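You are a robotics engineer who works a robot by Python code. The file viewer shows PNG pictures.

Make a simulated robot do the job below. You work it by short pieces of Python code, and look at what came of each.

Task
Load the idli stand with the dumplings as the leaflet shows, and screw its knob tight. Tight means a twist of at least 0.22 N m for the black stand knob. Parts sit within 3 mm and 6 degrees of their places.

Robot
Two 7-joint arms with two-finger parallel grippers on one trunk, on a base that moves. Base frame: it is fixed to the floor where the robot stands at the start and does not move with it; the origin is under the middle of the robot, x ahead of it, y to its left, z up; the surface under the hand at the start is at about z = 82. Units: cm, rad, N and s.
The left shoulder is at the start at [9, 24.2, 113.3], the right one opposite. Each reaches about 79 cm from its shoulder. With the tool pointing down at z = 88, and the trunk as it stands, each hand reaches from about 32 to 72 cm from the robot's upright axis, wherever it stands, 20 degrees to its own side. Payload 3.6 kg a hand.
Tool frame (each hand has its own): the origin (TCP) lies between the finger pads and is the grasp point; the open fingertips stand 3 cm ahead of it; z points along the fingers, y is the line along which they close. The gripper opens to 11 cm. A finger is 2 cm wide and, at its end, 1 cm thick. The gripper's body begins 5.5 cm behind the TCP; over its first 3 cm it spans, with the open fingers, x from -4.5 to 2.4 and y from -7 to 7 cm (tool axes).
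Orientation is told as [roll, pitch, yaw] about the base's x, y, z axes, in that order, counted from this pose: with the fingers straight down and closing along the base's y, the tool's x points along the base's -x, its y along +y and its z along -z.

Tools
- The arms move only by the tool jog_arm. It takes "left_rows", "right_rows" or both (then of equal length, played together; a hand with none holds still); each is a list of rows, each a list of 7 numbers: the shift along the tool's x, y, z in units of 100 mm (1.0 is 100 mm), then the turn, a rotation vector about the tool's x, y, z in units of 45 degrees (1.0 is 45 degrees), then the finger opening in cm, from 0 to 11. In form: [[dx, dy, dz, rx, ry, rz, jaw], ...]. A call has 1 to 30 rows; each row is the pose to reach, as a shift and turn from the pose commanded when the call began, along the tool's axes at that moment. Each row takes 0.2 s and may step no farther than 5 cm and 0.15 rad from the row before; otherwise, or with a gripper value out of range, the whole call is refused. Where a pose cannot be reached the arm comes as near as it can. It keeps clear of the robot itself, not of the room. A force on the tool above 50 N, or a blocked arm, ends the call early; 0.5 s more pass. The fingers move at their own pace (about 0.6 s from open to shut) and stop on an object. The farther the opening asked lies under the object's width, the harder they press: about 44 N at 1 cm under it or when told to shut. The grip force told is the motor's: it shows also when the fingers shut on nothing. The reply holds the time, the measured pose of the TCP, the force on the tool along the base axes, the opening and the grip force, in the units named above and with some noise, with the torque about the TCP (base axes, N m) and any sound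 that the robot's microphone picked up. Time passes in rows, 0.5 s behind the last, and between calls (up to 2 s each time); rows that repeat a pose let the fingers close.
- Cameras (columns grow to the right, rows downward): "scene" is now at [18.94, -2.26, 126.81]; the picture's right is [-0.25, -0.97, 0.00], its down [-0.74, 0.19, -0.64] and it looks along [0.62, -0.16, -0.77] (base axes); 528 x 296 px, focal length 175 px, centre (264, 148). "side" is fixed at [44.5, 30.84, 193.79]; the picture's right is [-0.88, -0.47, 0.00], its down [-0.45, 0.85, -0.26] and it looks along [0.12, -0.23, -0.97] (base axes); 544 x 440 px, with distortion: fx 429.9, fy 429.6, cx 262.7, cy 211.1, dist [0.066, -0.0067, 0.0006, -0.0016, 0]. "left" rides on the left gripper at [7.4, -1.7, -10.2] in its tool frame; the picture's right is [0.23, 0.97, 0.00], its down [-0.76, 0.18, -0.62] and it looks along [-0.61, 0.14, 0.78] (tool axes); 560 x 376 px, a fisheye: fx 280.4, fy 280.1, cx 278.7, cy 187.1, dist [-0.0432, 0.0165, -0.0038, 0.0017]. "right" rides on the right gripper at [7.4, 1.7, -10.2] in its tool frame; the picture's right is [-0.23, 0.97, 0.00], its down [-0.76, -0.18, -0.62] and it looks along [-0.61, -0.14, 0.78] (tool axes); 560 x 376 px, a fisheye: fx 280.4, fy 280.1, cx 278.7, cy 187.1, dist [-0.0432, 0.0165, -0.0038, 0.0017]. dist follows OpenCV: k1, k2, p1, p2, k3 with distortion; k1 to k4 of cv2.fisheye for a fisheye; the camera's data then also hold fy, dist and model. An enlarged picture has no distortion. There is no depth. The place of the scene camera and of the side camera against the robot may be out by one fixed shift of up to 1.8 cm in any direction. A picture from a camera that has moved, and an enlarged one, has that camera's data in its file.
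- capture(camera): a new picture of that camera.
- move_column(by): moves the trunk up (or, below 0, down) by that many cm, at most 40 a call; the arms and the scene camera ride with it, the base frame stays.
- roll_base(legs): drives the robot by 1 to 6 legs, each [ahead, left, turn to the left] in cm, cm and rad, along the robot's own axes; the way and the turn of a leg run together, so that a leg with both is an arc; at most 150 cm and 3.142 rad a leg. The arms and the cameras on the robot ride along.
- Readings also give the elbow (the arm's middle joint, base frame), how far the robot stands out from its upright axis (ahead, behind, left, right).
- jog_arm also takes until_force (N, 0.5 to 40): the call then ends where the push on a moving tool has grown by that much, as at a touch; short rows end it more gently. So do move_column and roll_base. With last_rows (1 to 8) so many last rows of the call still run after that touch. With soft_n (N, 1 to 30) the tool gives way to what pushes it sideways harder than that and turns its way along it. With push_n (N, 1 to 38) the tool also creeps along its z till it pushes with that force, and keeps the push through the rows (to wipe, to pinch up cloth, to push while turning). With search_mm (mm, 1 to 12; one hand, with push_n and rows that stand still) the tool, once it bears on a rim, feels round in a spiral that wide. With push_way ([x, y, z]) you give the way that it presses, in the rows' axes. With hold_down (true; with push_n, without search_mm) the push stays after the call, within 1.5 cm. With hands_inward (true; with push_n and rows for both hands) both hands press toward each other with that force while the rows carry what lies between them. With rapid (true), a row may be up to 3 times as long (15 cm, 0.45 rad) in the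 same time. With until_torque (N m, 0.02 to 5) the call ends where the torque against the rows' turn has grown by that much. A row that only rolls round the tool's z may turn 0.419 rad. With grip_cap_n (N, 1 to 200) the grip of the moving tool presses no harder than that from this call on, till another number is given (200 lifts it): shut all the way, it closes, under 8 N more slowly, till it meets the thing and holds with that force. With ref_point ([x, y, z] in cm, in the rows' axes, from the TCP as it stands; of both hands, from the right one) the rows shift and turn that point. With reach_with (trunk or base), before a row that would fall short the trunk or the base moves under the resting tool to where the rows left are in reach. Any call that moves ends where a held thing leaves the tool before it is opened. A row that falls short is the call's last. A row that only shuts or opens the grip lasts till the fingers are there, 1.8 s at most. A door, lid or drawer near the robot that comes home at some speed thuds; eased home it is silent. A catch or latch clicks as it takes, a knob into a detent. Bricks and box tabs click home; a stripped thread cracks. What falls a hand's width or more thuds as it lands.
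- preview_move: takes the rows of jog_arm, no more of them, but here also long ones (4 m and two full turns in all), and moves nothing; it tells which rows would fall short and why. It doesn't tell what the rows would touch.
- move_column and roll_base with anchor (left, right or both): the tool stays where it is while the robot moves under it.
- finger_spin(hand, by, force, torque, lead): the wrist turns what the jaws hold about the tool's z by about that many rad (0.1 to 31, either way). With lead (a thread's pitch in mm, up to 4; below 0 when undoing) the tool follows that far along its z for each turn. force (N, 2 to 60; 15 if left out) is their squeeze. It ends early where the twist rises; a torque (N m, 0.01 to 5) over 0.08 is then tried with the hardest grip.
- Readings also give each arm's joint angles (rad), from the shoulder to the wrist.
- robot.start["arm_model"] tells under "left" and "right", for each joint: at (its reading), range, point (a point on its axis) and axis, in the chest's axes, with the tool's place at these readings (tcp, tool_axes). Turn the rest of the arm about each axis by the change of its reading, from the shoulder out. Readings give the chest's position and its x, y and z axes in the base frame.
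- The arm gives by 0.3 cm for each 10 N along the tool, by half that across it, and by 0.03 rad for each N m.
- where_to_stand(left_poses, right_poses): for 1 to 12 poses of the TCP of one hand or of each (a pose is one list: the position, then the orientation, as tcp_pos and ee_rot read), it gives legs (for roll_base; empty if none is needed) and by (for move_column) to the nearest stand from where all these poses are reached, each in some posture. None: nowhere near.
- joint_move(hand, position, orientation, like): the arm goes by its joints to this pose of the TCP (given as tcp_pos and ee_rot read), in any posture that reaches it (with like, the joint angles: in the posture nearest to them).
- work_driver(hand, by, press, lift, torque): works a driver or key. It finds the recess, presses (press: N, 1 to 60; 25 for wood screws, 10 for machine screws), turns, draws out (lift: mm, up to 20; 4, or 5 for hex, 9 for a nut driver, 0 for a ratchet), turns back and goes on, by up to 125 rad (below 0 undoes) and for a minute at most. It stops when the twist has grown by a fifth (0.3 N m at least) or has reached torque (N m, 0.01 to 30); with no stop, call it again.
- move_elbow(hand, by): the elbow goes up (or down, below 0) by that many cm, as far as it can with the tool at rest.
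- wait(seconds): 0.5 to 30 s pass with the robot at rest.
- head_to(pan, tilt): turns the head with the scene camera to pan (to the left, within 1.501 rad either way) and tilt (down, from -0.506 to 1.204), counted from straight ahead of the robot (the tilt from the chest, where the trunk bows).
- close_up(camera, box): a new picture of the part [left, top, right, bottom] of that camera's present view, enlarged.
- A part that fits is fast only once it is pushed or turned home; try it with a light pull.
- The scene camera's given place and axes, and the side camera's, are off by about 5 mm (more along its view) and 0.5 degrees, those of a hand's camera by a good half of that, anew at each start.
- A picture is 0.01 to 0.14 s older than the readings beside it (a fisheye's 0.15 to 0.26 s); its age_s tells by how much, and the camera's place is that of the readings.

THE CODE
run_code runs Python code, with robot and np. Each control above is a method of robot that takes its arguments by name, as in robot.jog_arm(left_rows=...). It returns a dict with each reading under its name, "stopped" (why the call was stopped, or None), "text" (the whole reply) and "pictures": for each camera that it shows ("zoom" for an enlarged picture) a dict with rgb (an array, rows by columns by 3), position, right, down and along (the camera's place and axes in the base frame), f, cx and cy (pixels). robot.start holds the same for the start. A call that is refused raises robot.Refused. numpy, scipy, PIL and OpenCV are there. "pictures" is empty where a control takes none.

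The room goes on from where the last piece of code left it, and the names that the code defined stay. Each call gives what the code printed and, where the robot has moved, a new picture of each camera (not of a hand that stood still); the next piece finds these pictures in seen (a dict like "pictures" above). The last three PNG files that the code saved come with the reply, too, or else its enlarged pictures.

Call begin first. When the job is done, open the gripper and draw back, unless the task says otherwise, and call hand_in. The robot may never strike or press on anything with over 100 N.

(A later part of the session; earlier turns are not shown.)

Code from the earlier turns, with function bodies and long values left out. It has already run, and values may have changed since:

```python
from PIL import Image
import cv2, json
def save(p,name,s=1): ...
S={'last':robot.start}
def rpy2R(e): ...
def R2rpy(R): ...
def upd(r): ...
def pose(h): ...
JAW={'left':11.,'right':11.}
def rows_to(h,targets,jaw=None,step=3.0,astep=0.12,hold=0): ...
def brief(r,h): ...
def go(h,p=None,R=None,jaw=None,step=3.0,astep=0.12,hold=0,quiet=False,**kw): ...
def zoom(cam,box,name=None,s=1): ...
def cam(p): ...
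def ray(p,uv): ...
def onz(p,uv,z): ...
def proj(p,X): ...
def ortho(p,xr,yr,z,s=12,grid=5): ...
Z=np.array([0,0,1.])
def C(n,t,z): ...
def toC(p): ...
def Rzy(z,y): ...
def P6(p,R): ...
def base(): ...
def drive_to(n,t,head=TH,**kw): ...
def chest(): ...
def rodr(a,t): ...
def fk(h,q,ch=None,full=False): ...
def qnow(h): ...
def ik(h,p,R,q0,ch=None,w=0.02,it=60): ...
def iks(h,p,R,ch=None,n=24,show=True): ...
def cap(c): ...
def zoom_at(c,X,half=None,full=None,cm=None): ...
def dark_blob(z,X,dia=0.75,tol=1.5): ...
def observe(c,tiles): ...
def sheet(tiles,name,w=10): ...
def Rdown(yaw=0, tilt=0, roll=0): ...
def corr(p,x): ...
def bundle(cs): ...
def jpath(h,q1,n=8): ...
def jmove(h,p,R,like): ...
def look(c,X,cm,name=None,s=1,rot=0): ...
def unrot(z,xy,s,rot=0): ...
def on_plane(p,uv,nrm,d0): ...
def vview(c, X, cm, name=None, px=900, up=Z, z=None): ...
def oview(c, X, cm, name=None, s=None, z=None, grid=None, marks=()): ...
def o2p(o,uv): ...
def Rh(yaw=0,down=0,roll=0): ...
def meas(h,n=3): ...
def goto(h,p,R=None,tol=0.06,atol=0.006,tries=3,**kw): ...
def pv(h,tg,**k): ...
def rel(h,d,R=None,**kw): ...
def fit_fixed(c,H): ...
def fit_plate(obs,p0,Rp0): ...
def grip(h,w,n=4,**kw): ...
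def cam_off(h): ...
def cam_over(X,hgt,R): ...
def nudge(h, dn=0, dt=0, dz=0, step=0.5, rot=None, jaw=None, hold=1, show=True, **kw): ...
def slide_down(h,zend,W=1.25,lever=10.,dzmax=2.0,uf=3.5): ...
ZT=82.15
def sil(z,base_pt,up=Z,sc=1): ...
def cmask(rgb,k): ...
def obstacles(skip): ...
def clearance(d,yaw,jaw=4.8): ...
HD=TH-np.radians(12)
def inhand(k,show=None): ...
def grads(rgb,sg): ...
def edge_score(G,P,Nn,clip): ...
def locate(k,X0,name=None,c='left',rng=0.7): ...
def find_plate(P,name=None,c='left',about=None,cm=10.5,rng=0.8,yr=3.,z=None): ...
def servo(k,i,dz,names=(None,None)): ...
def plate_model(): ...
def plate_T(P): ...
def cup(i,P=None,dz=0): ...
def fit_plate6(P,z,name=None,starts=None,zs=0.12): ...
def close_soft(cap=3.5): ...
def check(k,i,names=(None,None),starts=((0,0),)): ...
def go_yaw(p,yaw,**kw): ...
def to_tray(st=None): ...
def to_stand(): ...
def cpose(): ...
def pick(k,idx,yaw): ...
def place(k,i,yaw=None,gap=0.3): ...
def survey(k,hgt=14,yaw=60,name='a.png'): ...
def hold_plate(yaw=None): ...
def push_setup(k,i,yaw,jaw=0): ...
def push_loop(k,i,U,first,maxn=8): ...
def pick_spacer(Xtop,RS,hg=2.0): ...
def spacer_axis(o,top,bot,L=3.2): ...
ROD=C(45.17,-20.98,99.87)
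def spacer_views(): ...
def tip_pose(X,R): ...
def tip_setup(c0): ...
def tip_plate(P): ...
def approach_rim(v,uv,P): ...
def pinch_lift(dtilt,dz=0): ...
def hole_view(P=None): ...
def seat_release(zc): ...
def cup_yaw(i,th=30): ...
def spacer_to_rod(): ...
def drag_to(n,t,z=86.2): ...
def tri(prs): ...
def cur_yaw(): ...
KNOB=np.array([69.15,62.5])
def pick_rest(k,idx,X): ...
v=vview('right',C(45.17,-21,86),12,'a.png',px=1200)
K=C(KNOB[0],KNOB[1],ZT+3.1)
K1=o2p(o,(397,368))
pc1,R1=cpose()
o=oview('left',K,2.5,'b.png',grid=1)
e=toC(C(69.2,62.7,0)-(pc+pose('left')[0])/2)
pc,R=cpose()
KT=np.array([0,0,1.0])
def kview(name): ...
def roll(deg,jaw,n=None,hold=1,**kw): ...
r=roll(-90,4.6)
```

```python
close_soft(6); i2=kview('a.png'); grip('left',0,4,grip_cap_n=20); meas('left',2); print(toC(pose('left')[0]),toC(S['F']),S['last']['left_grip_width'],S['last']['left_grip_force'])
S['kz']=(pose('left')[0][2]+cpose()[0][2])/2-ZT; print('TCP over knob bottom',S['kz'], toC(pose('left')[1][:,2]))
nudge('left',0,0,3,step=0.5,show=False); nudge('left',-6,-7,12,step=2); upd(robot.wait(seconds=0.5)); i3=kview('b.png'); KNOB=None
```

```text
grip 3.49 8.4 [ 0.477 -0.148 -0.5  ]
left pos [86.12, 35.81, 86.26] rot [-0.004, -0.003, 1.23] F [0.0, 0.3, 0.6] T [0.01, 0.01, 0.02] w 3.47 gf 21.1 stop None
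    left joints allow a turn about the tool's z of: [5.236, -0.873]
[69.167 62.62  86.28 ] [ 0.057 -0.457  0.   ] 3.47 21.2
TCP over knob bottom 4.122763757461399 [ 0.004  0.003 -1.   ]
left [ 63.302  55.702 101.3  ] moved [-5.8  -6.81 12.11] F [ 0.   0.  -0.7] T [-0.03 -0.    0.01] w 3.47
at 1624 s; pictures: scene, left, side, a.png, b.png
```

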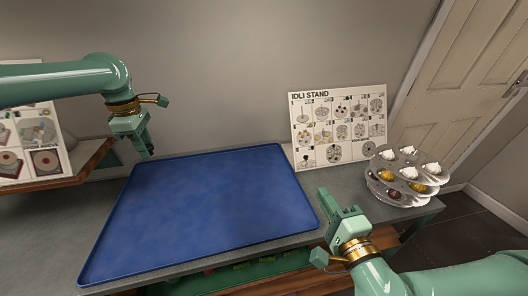

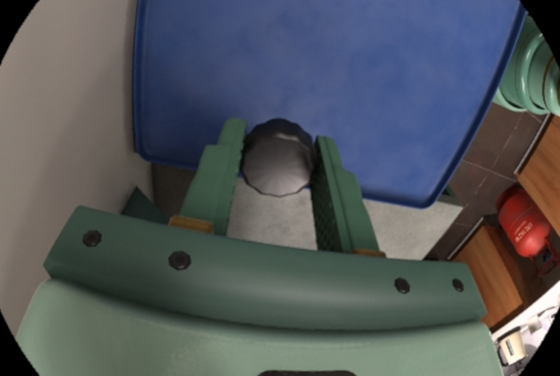

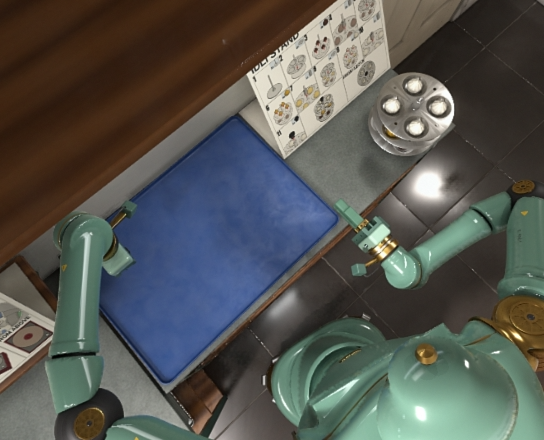

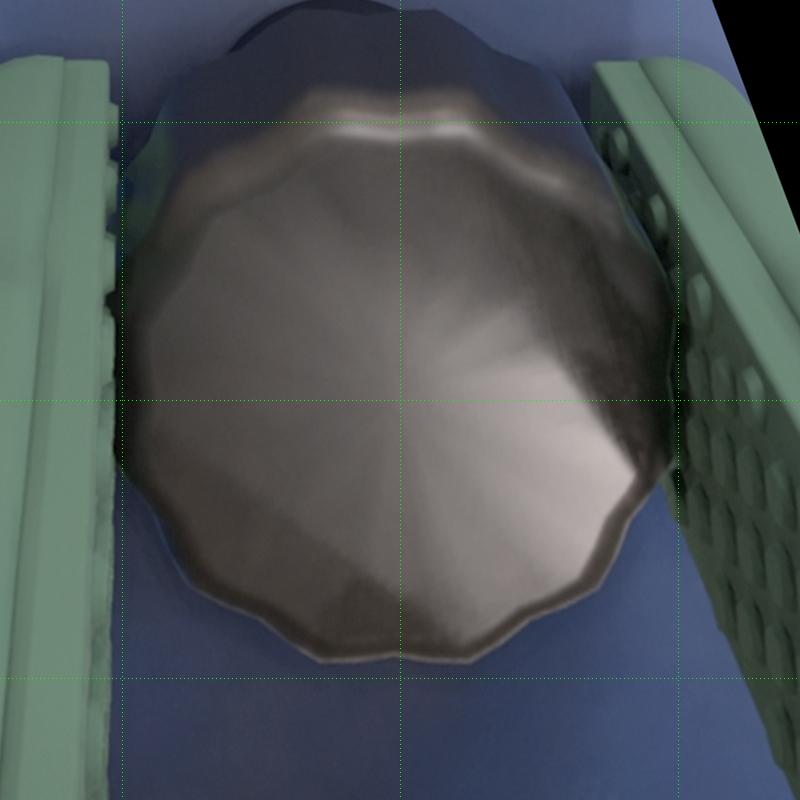

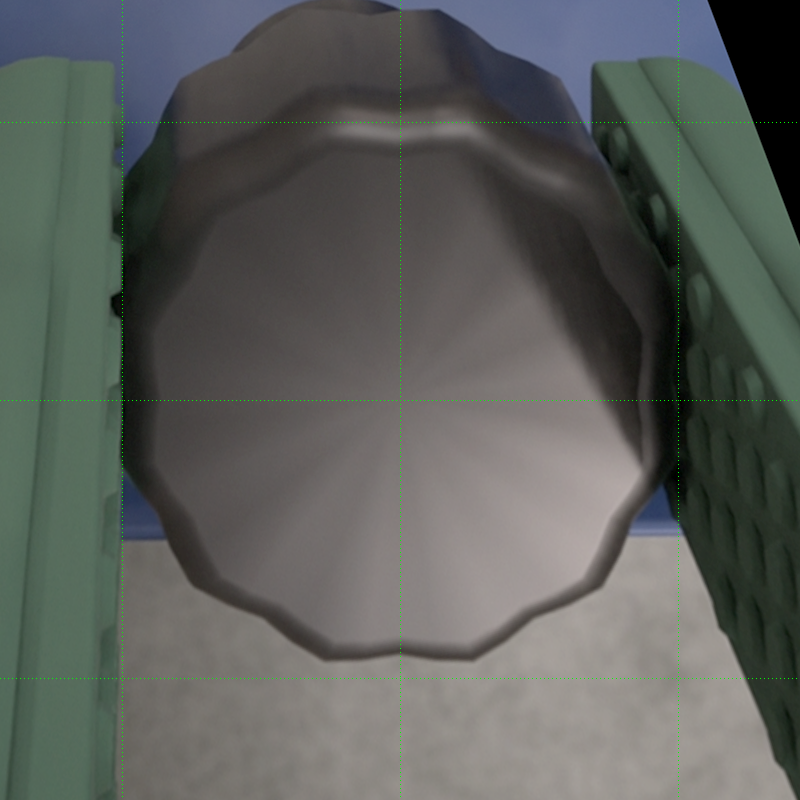

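```python
b=toC(np.r_[base()[:2],0]); go_yaw(C(b[0]+50,b[1]+10,111),30); drive_to(-12,-13,HD)
go_yaw(ROD+Z*(S['kz']+7),90); go('right',C(27,-25.5,99.5),Rh(0,0),quiet=True)
r=go('left',ROD+Z*(S['kz']+1.5),Rdown(90),step=1,until_force=3); print(r['left_joint angles'],toC(r['left_elbow'])); meas('left',2); print(toC(pose('left')[0]))
v=vview('right',ROD+Z*2.0,4,'b.png'); print(toC(v['position']))
```

```text
base [-11.102 -13.507] -0.546 None
left pos [35.35, -33.2, 111.01] rot [-0.009, 0.001, 1.144] F [0.9, -0.8, -0.1] T [0.01, 0.01, 0.02] w 3.47 gf 21.1 stop None
    left hand out of reach, approached as far as the arm can: row 9 (row 9: joint 5, 7 at its end (1 is at the shoulder); short by 1.7 cm and 0.087 rad) | left joints allow a turn about the tool's z of: [6.283, 0.0]
Traceback (most recent call last):
  File "code130", line 2, in <module>
    go_yaw(ROD+Z*(S['kz']+7),90); go('right',C(27,-25.5,99.5),Rh(0,0),quiet=True)
    ~~~~~~^^^^^^^^^^^^^^^^^^^^^^
  File "code53", line 25, in go_yaw
    if 'out of reach' in r['text'] or r['stopped']: brief(r,'left'); raise RuntimeError('reach')
                                                                     ^^^^^^^^^^^^^^^^^^^^^^^^^^^
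RuntimeError: reach
at 1632 s; pictures: scene, right, left, side
```

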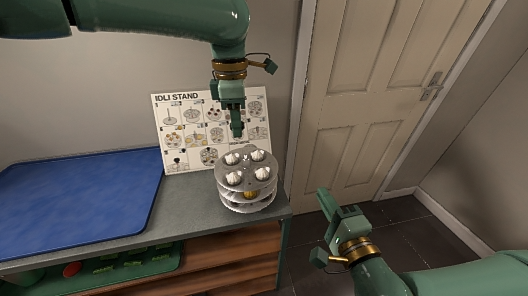

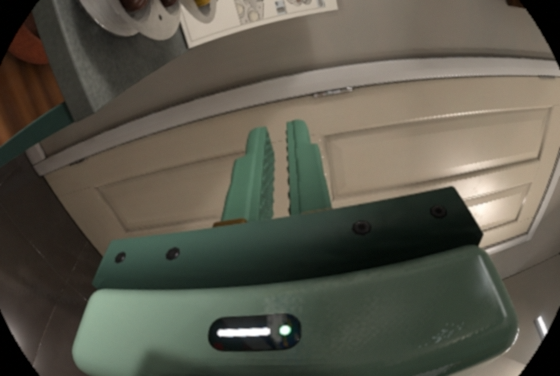

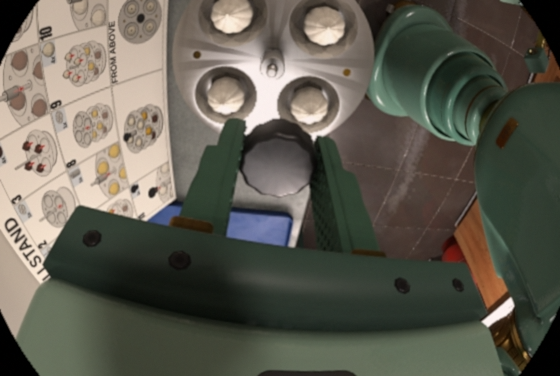

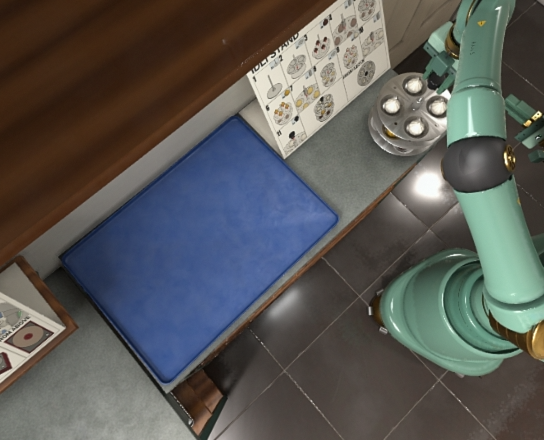

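```python
go_yaw(ROD+Z*(S['kz']+7),0); go_yaw(ROD+Z*(S['kz']+7),-90); go('right',C(27,-25.5,99.5),Rh(0,0),quiet=True)
r=go('left',ROD+Z*(S['kz']+1.5),Rdown(-90),step=1,until_force=3); print(r['left_joint angles'],toC(r['left_elbow'])); meas('left',2); print(toC(pose('left')[0]))
v=vview('right',ROD+Z*2.0,4,'b.png'); print(toC(v['position']))
```

```text
left pos [35.45, -34.85, 105.59] rot [-0.001, 0.0, -1.914] F [-0.1, 1.2, -0.8] T [-0.04, -0.01, -0.04] w 3.47 gf 21.5 stop None
    left joints allow a turn about the tool's z of: [3.84, -3.142]
[1.784, 0.166, -1.312, 1.182, 2.351, -2.307, 0.485] [ 32.384   4.239 117.34 ]
[ 45.094 -20.931 105.625]
not in view right
Traceback (most recent call last):
  File "code131", line 3, in <module>
    v=vview('right',ROD+Z*2.0,4,'b.png'); print(toC(v['position']))
                                                    ~^^^^^^^^^^^^
TypeError: 'NoneType' object is not subscriptable
at 1643 s; pictures: scene, right, left, side
```

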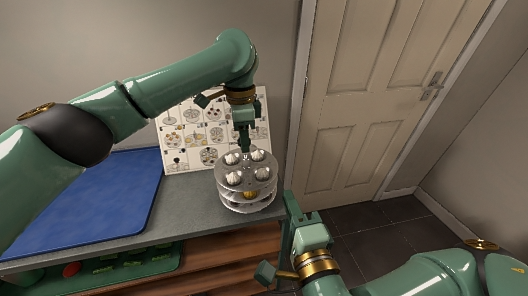

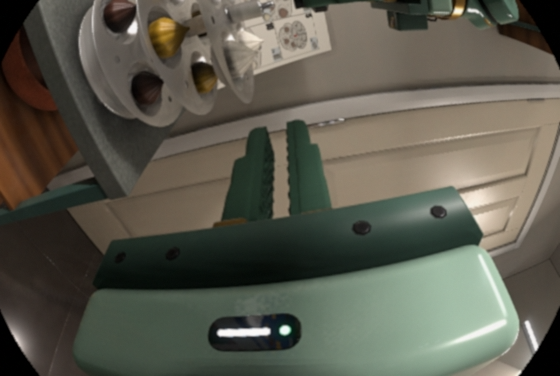

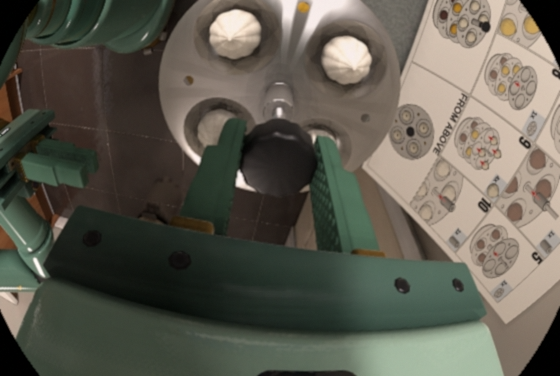

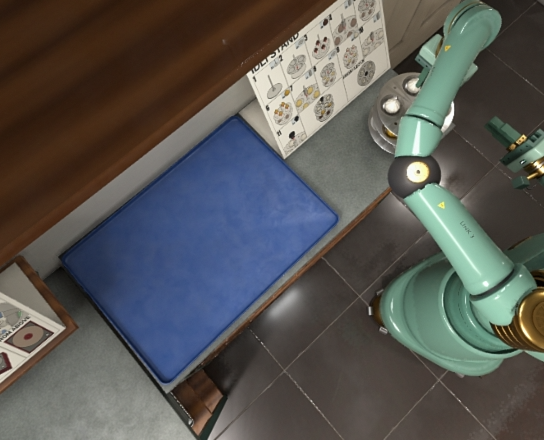

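```python
p,R=pose('right'); print(toC(p),toC(R[:,2]),S['last']['right_joint angles'],toC(S['last']['right_elbow']))
for tg in ((C(30,-25.5,99.5),Rh(10,0)),(C(31,-26.5,99.5),Rh(15,0)),(C(30,-26,99.5),Rh(0,0))):
    pv('right',[tg])
```

```text
[ 27.467 -28.306  98.74 ] [ 1.     0.004 -0.002] [1.031, 0.557, -1.714, 2.457, -0.101, -2.072, -2.588] [  9.819 -56.999  96.82 ]
2 every row is in reach
3 every row is in reach
2 every row is in reach
at 1643 s; pictures: scene, side
```

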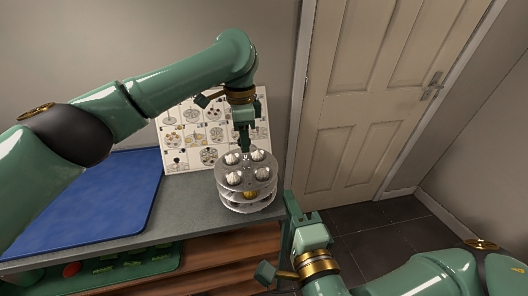

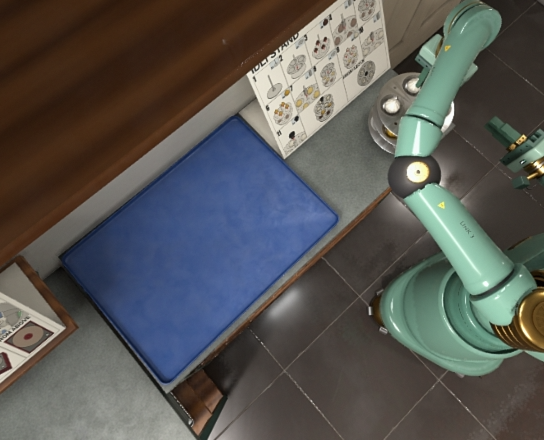

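```python
r=go('right',C(31,-26.5,99.0),Rh(12,0),step=1.5,until_force=4); upd(robot.wait(seconds=0.7))
v=vview('right',ROD+Z*2.0,4,'b.png'); print(toC(v['position'])); VK=v
```

```text
right pos [20.09, -35.29, 98.91] rot [1.571, 0.004, -1.701] F [-0.5, -0.3, -0.1] T [0.02, 0.0, 0.04] w 0.95 gf 0.0 stop None
    right joints allow a turn about the tool's z of: [5.236, -1.571]
[ 18.494 -21.855 100.512]
at 1646 s; pictures: scene, right, side, b.png
```

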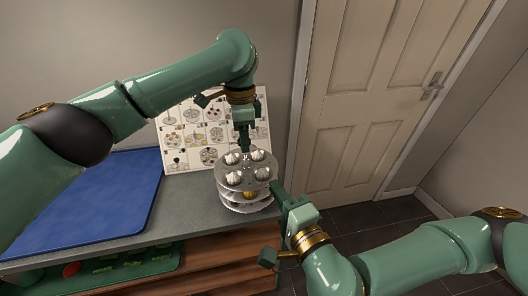

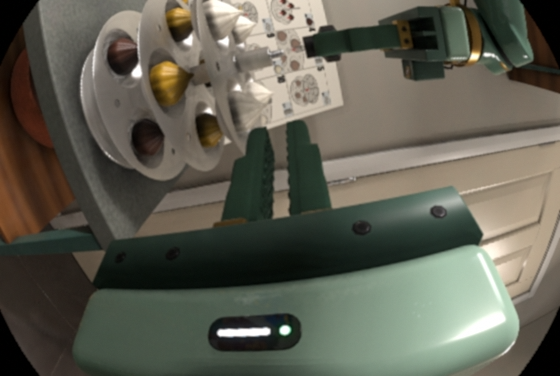

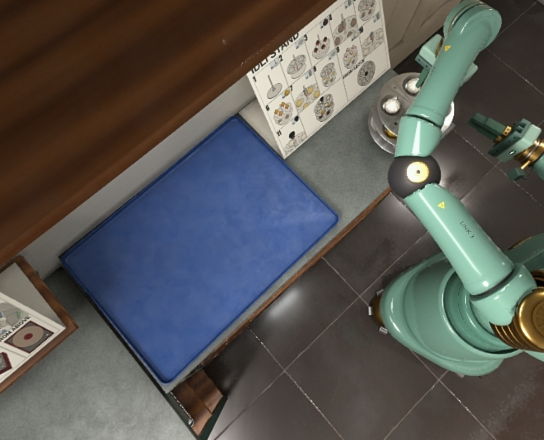

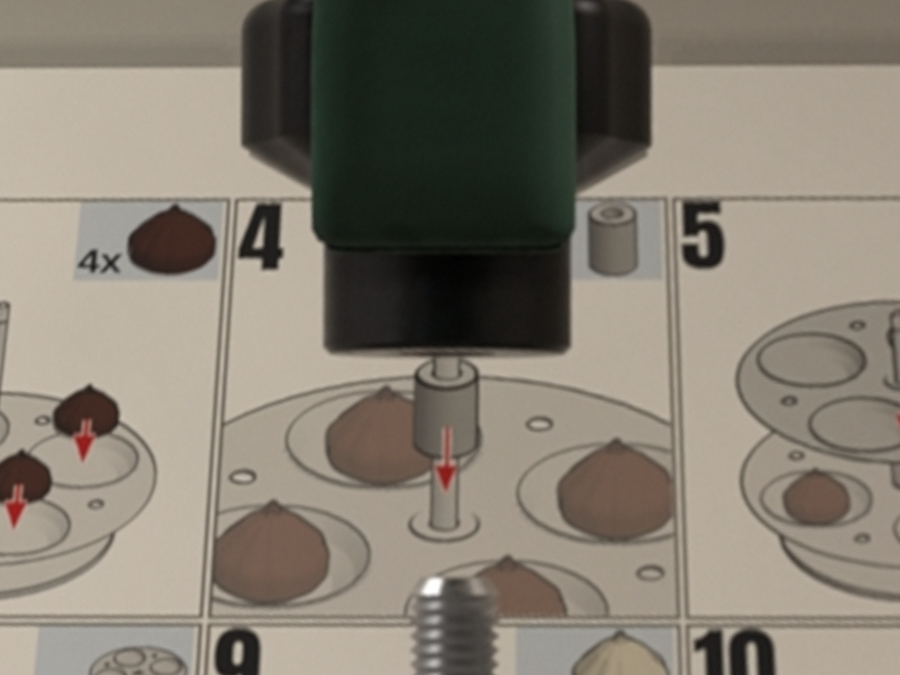

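```python
nudge('left',0,-0.05,-1.3,step=0.25,until_force=3); meas('left',2)
def axview(name,X=None,cm=3.0):
    X=ROD-Z*1.0 if X is None else X
    v=vview('left',X,cm); im=(255*(v['rgb']/255.)**0.7).astype('uint8'); pc,R=cpose()
    for zt,rad,col in ((1.0,1.8,(0,255,0)),(S['kz'],1.1,(0,255,0)),(S['kz']+2.0,1.0,(255,0,0)),(S['kz']+5.2,1.0,(255,0,0))):
        a=np.linspace(0,2*np.pi,60); P=pc+(R@np.stack([0.16+rad*np.cos(a),-0.02+rad*np.sin(a),np.full(60,zt)])).T
        for u in proj(v,P): cv2.circle(im,(int(u[0]),int(u[1])),1,col,-1)
    Image.fromarray(im).save(name); return v
vl=axview('a.png'); v=vview('right',ROD+Z*0.5,3,'b.png'); print(toC(pose('left')[0]),toC(pose('left')[1][:,2]))
```

```text
left [ 45.168 -21.08  103.99 ] moved [ 0.07 -0.14 -1.63] F [-0.4  0.3 -0.4] T [ 0.02 -0.02 -0.02] w 3.47  
[ 45.167 -21.075 104.025] [-0.001  0.    -1.   ]
at 1648 s; pictures: scene, left, side, a.png, b.png
```

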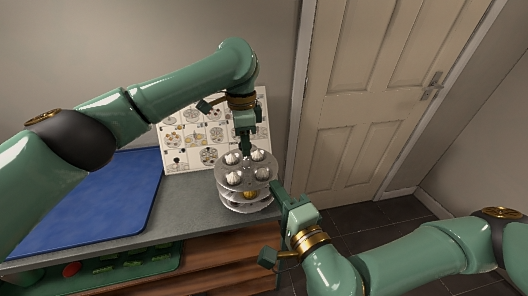

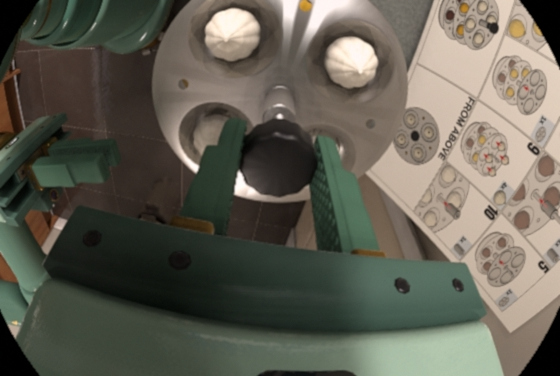

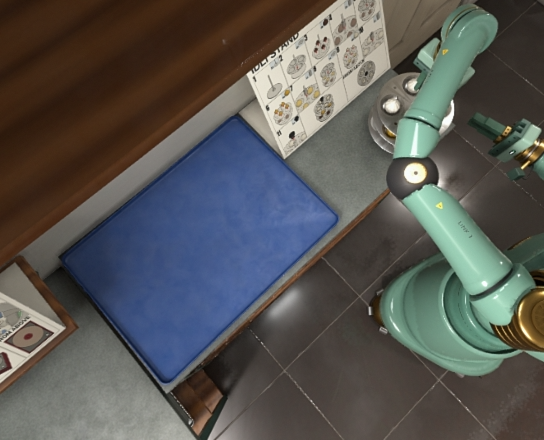

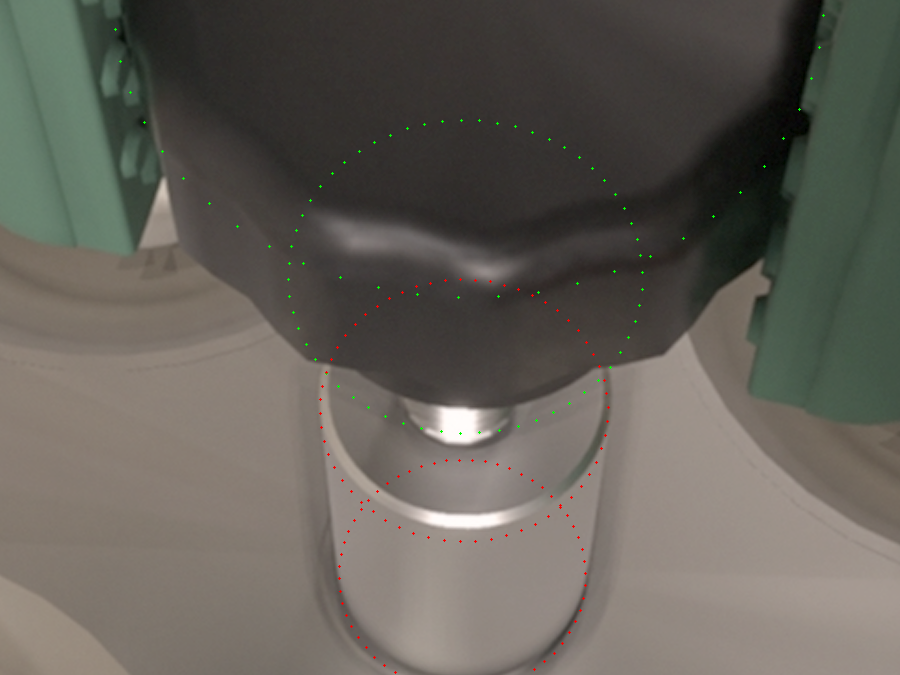

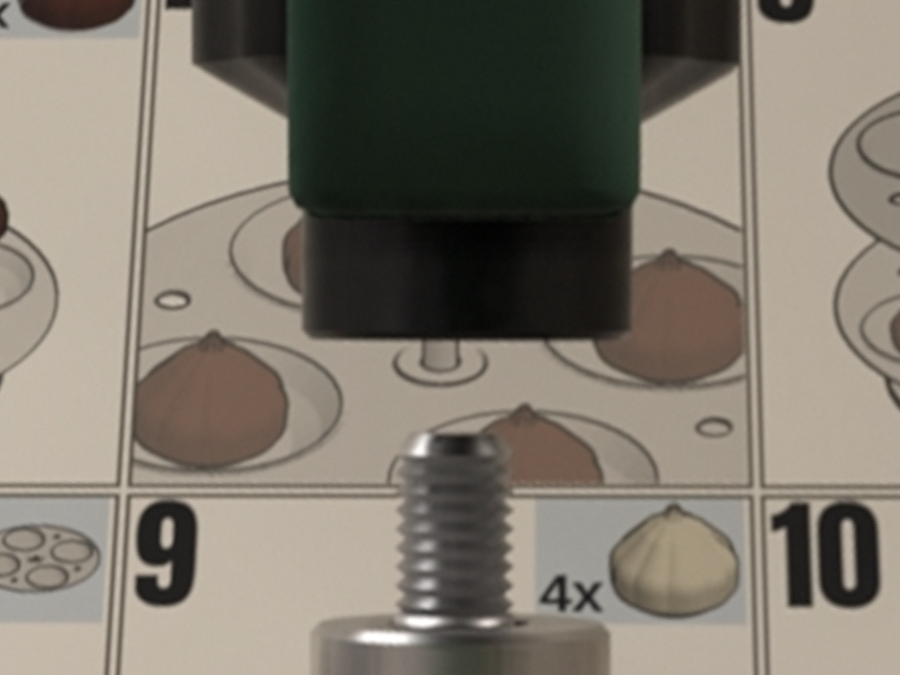

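```python
nudge('left',0.04,0.07,0.3,step=0.2,show=False)
r=roll(-150,0,until_force=4); print(r['stopped'],[l for l in r['text'].split('\n') if 'allow' in l or 'reach' in l],r['left_joint angles'],toC(r['left_elbow']))
meas('left',2); print(cur_yaw(),toC(pose('left')[0]),toC(pose('left')[1][:,2]))
vl=axview('a.png'); v=vview('right',ROD+Z*0.5,3,'b.png'); print(toC(vl['right']))
```

```text
None ["left joints allow a turn about the tool's z of: [6.283, -0.524]"] [2.089, 0.157, -1.887, 1.194, 2.522, -1.766, 2.752] [ 30.983   4.239 125.52 ]
59.70704565915764 [ 45.121 -20.948 104.4  ] [ 0.008  0.001 -1.   ]
[ 0.949 -0.316  0.   ]
at 1654 s; pictures: scene, left, side, a.png, b.png
```

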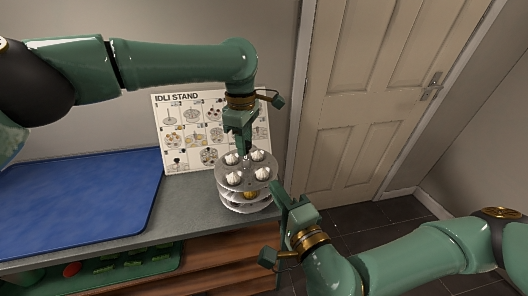

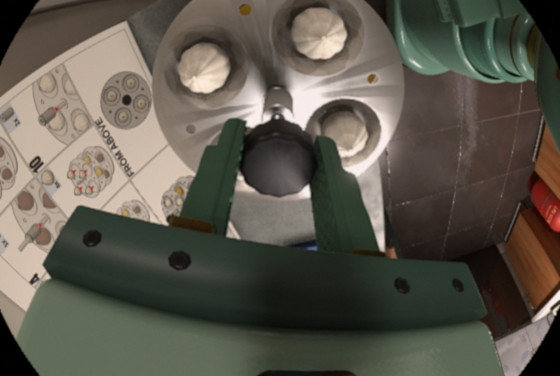

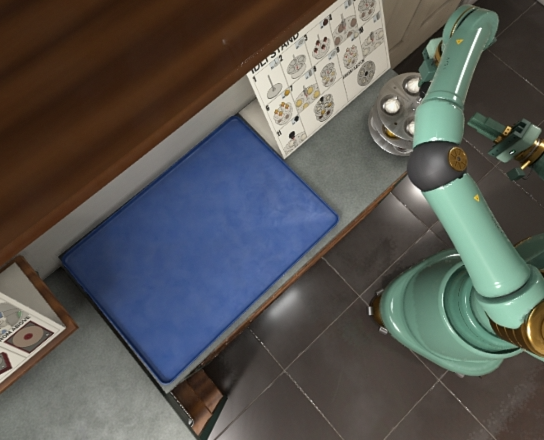

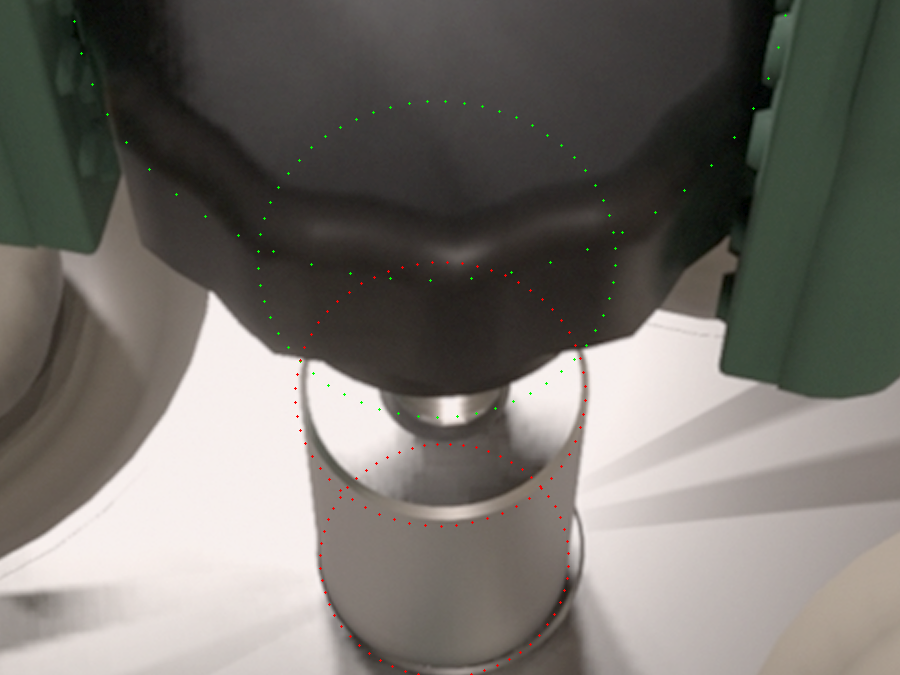

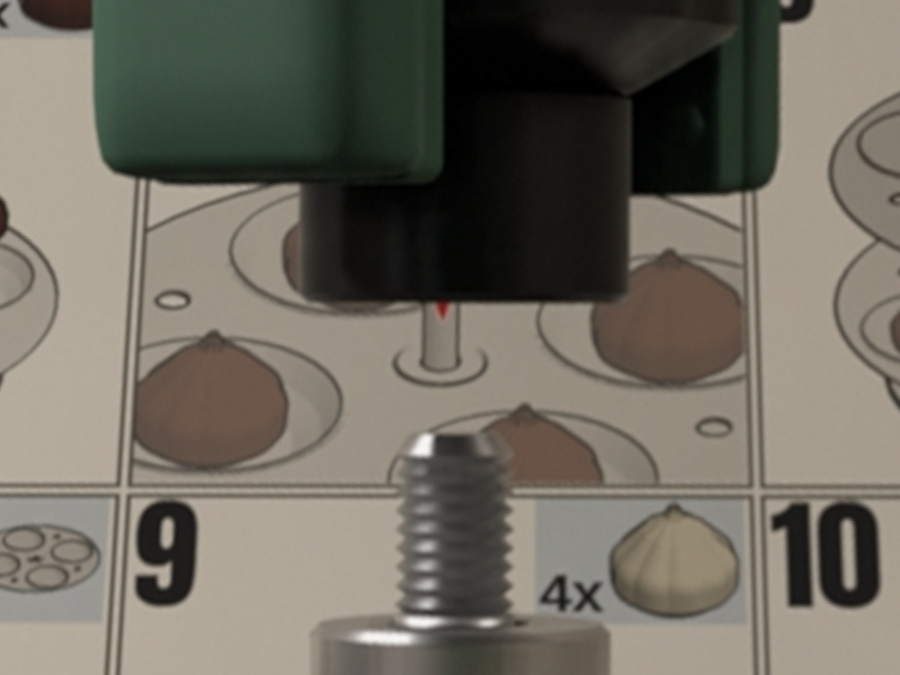

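```python
nudge('left',0.04,0.06,-0.6,step=0.1,until_force=3); meas('left',2); print(cur_yaw(),toC(pose('left')[0]),toC(pose('left')[1][:,2]))
vl=axview('a.png'); v=vview('right',ROD+Z*0.5,3,'b.png')
```

```text
left [ 45.164 -20.858 103.89 ] moved [ 0.04  0.09 -0.51] F [ 0.6  0.  -1.1] T [-0.03 -0.04 -0.01] w 3.47  
59.64974987964456 [ 45.159 -20.86  103.9  ] [ 0.008  0.001 -1.   ]
at 1657 s; pictures: scene, left, side, a.png, b.png
```

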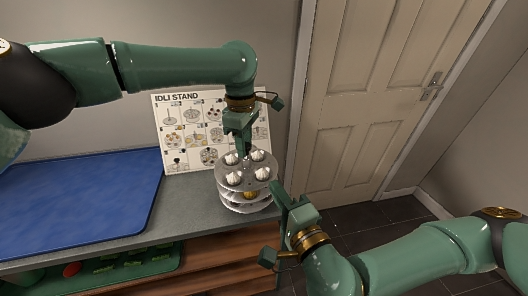

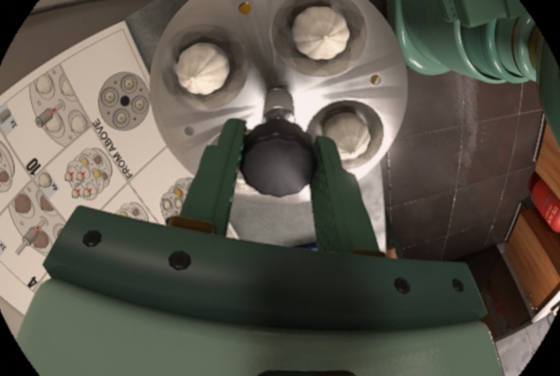

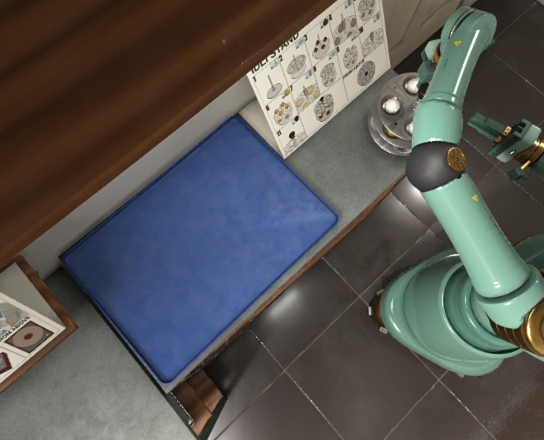

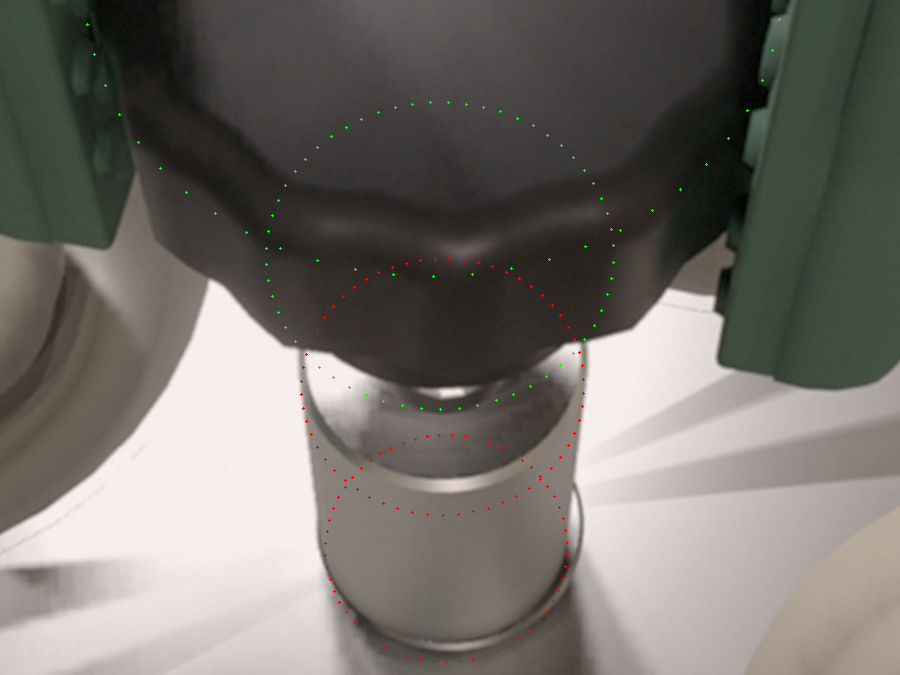

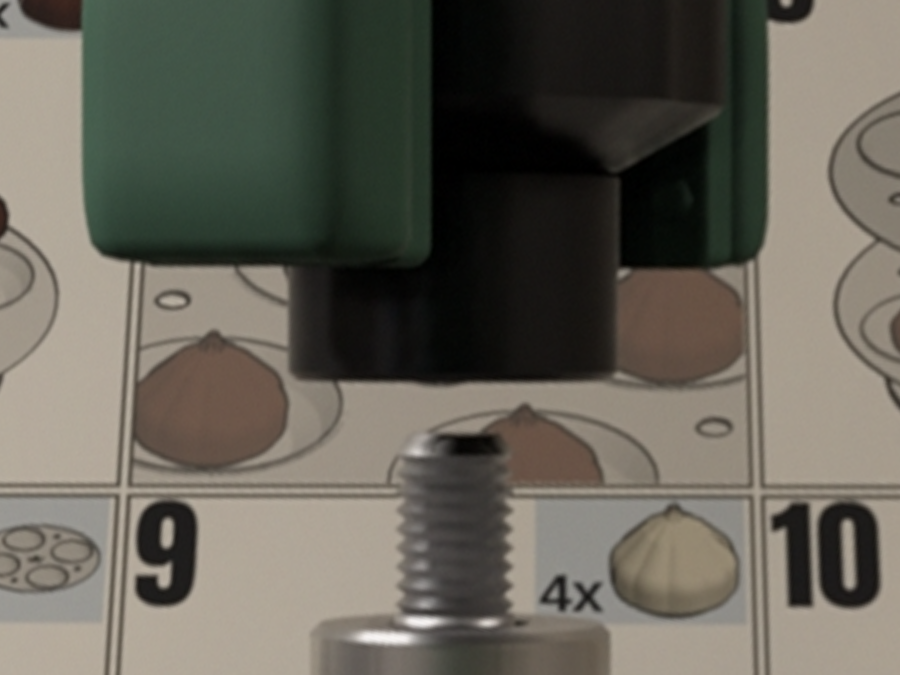

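```python
r=nudge('left',0,0,-1.1,step=0.05,until_force=3); meas('left',2); print(cur_yaw(),toC(pose('left')[0]),toC(S['F']),toC(S['T']))
vl=axview('a.png'); v=vview('right',ROD+Z*0.5,3,'b.png')
```

```text
left [ 45.123 -20.894 102.78 ] moved [-0.04 -0.03 -1.12] F [ 0.1  1.8 -1.6] T [ 0.02 -0.02 -0.01] w 3.47 stopped in row 22 (left hand): the force on the tool changed by as much as was asked; the commanded pose now lies on the row's line, as far along as the tool got 
59.64974987964456 [ 45.123 -20.894 102.78 ] [ 1.062  2.236 -2.65 ] [ 0.031 -0.026 -0.005]
at 1663 s; pictures: scene, left, side, a.png, b.png
```

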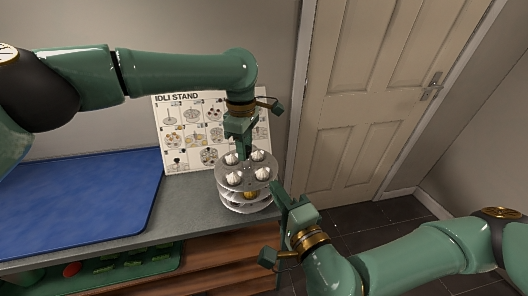

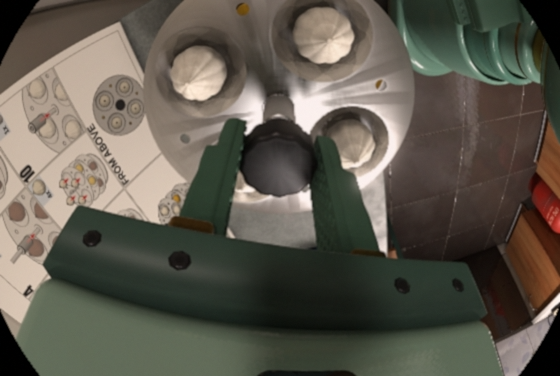

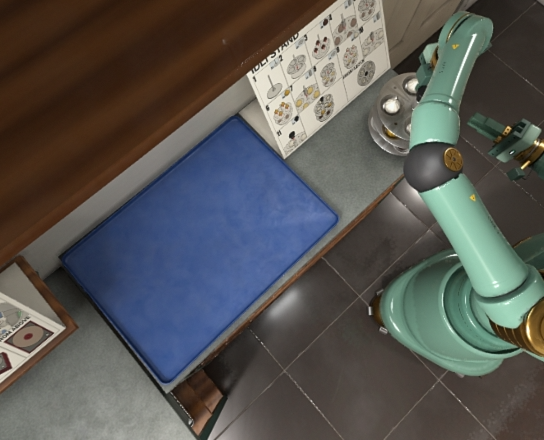

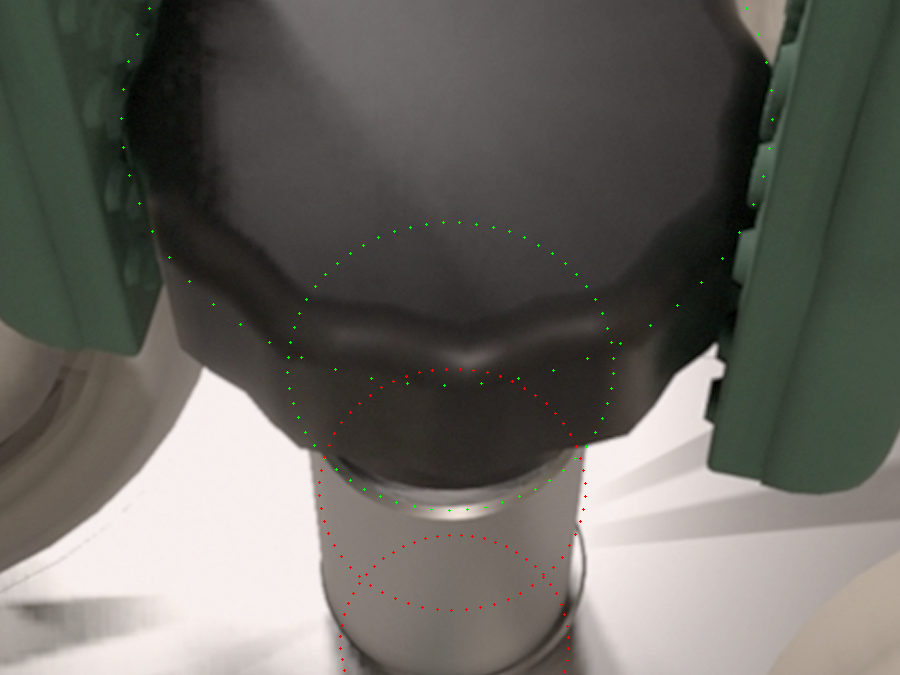

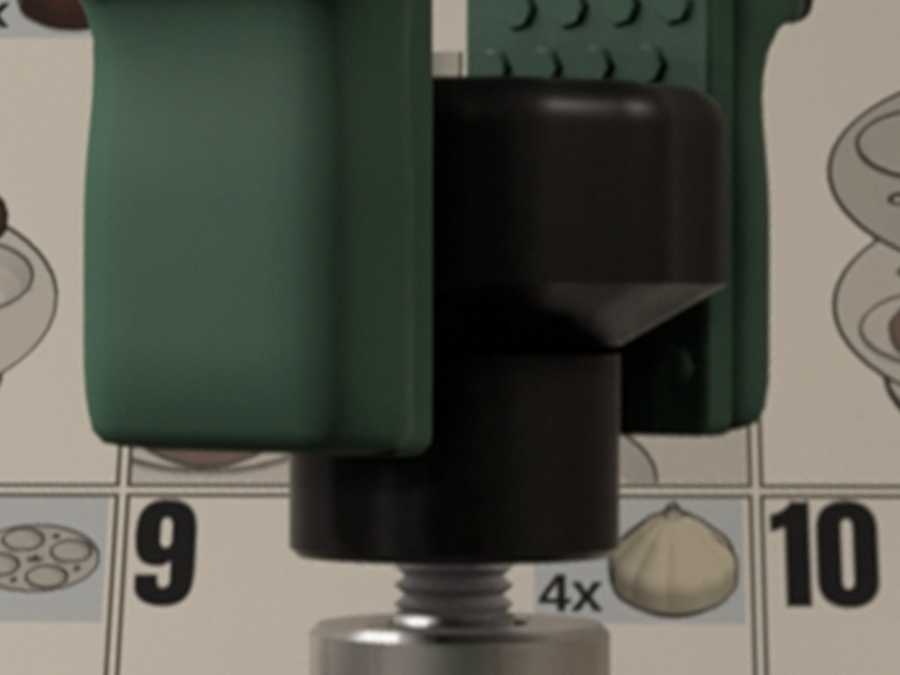

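```python
REF=vview('right',C(45.17,-20.98,93),12,px=1000)
def screw(deg,jaw=0,per=8,hold=2,lead=0.125,d=(0,0,0),**kw):
    p,R=pose('left'); dt=R.T@C(*d); n=int(min(30-hold,np.ceil(abs(deg)/per)))
    rows=[[float(dt[0]/10*min(1,i/3)),float(dt[1]/10*min(1,i/3)),float(dt[2]/10*min(1,i/3)+lead*deg/360*i/n/10),0,0,float(deg/45*i/n),jaw] for i in range(1,n+1)]; rows+=[rows[-1]]*hold
    y0=cur_yaw(); r=upd(robot.jog_arm(left_rows=rows,**kw)); JAW['left']=jaw; st=r['stopped']; tx=[l for l in r['text'].split('\n') if 'sound' in l or 'heard' in l or 'reach' in l or 'allow' in l]
    meas('left',2); print('yaw %.1f -> %.1f'%(y0,cur_yaw()),toC(pose('left')[0]),'F',toC(S['F']).round(1),'T',toC(S['T']).round(3),'w',r['left_grip_width'],st or '',tx); return r
screw(60,d=(0.015,0.03,-0.06),until_torque=0.12)
screw(90,until_torque=0.12)
v=vview('right',ROD+Z*0.5,3,'b.png')
def cmp(name='a.png'):
    v=vview('right',C(45.17,-20.98,93),12,px=1000); a=REF['rgb'].astype(float).mean(2); b=v['rgb'].astype(float).mean(2)
    Image.fromarray(np.stack([a,b,b],2).clip(0,255).astype('uint8')).save(name); return v
cmp();
```

```text
yaw 59.6 -> -0.3 [ 45.281 -21.156 102.71 ] F [ 1.6 -0.4  1.8] T [-0.229 -0.028 -0.04 ] w 3.47  ["left joints allow a turn about the tool's z of: [5.411, -1.571]"]
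yaw -0.3 -> -90.2 [ 45.126 -21.02  102.62 ] F [ 2.3  0.2 -0.1] T [-0.023  0.183 -0.04 ] w 3.47  ["left joints allow a turn about the tool's z of: [3.84, -3.142]"]
at 1670 s; pictures: scene, left, side, b.png, a.png
```

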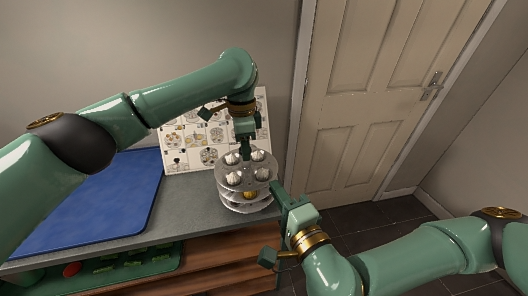

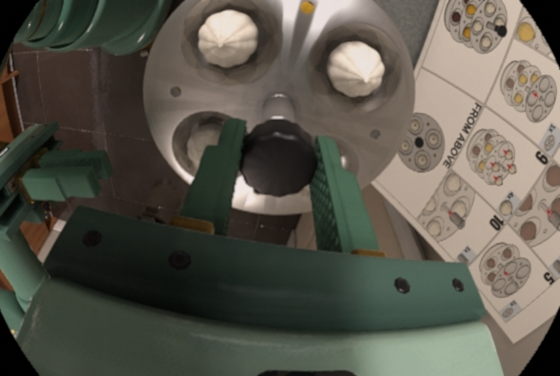

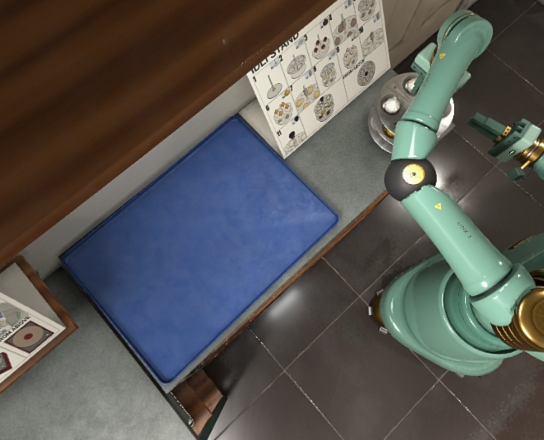

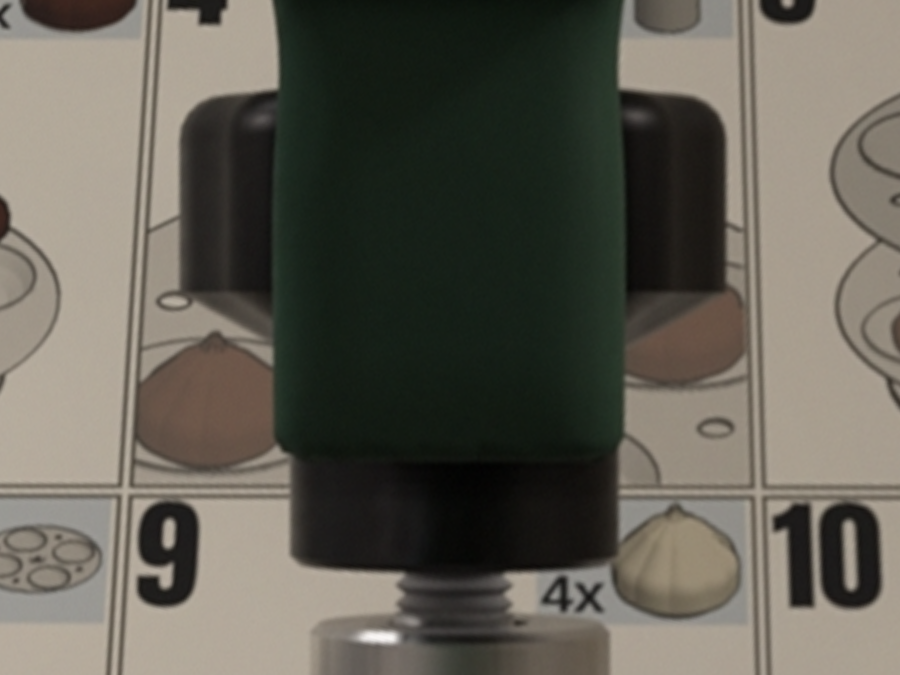

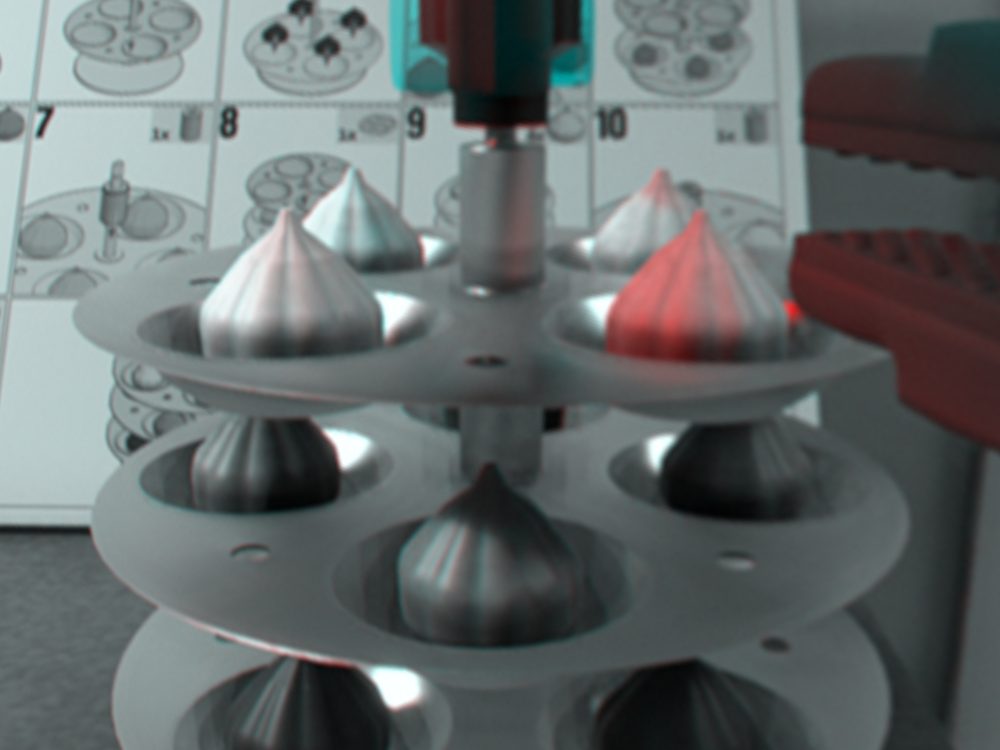

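```python
r=upd(robot.finger_spin(hand='left',by=12.0,force=10,lead=1.25)); print(r['text'][:900]); print([l for l in r['text'].split('\n') if ':' in l and not l.startswith(('left_','right_'))])
JAW['left']=r['left_grip_width']; meas('left',2); print(cur_yaw(),toC(pose('left')[0]),toC(pose('left')[1][:,2]))
v=vview('right',ROD+Z*0.5,3,'b.png'); cmp();
```

```text
time_s: 1707.5
left_tcp_pos: [35.6, -34.34, 102.36]
left_ee_rot: [-0.001, 0.001, 1.788]
left_wrist_force: [-0.1, -0.7, -0.4]
left_mean force: [-0.16, -0.12, -0.46]
left_torque: [0.0, 0.01, 0.03]
left_grip_width: 5.37
left_grip_force: 0.1
left_joint angles: [1.642, 0.168, -1.187, 1.23, 2.251, -2.396, -2.039]
left_elbow: [32.01, -6.85, 113.7]
right_tcp_pos: [20.06, -35.28, 98.91]
right_ee_rot: [1.571, 0.004, -1.699]
right_wrist_force: [0.1, -0.3, -0.6]
right_mean force: [0.06, 0.01, 0.1]
right_torque: [0.01, -0.01, -0.05]
right_grip_width: 0.95
right_grip_force: 0.1
right_joint angles: [1.265, 0.611, -1.831, 2.384, -0.14, -1.723, -2.553]
right_elbow: [-8.54, -59.55, 102.3]
trunk travel left (down, up): [-27.2, 49.1]
robot x, y, heading: [-14.97, -8.97, -0.546]
stands out: [65.5, 31.5, 34.3, 46.5]
chest position: [-9.94, -12.5, 115.86]
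chest axes: [[0.8437, -0.5079, -0.174], [0.5158, 0.8567
['time_s: 1707.5', 'trunk travel left (down, up): [-27.2, 49.1]', 'robot x, y, heading: [-14.97, -8.97, -0.546]', 'stands out: [65.5, 31.5, 34.3, 46.5]', 'chest position: [-9.94, -12.5, 115.86]', 'chest axes: [[0.8437, -0.5079, -0.174], [0.5158, 0.8567, 0.0001], [0.149, -0.0898, 0.9847]]', 'head pan, tilt: [-0.002, 0.651]', 'fingers rolled: 12.008', 'strokes: 5']
-237.95514623060888 [ 45.057 -20.408 102.36 ] [ 0.001 -0.    -1.   ]
at 1709 s; pictures: scene, left, side, b.png, a.png
```

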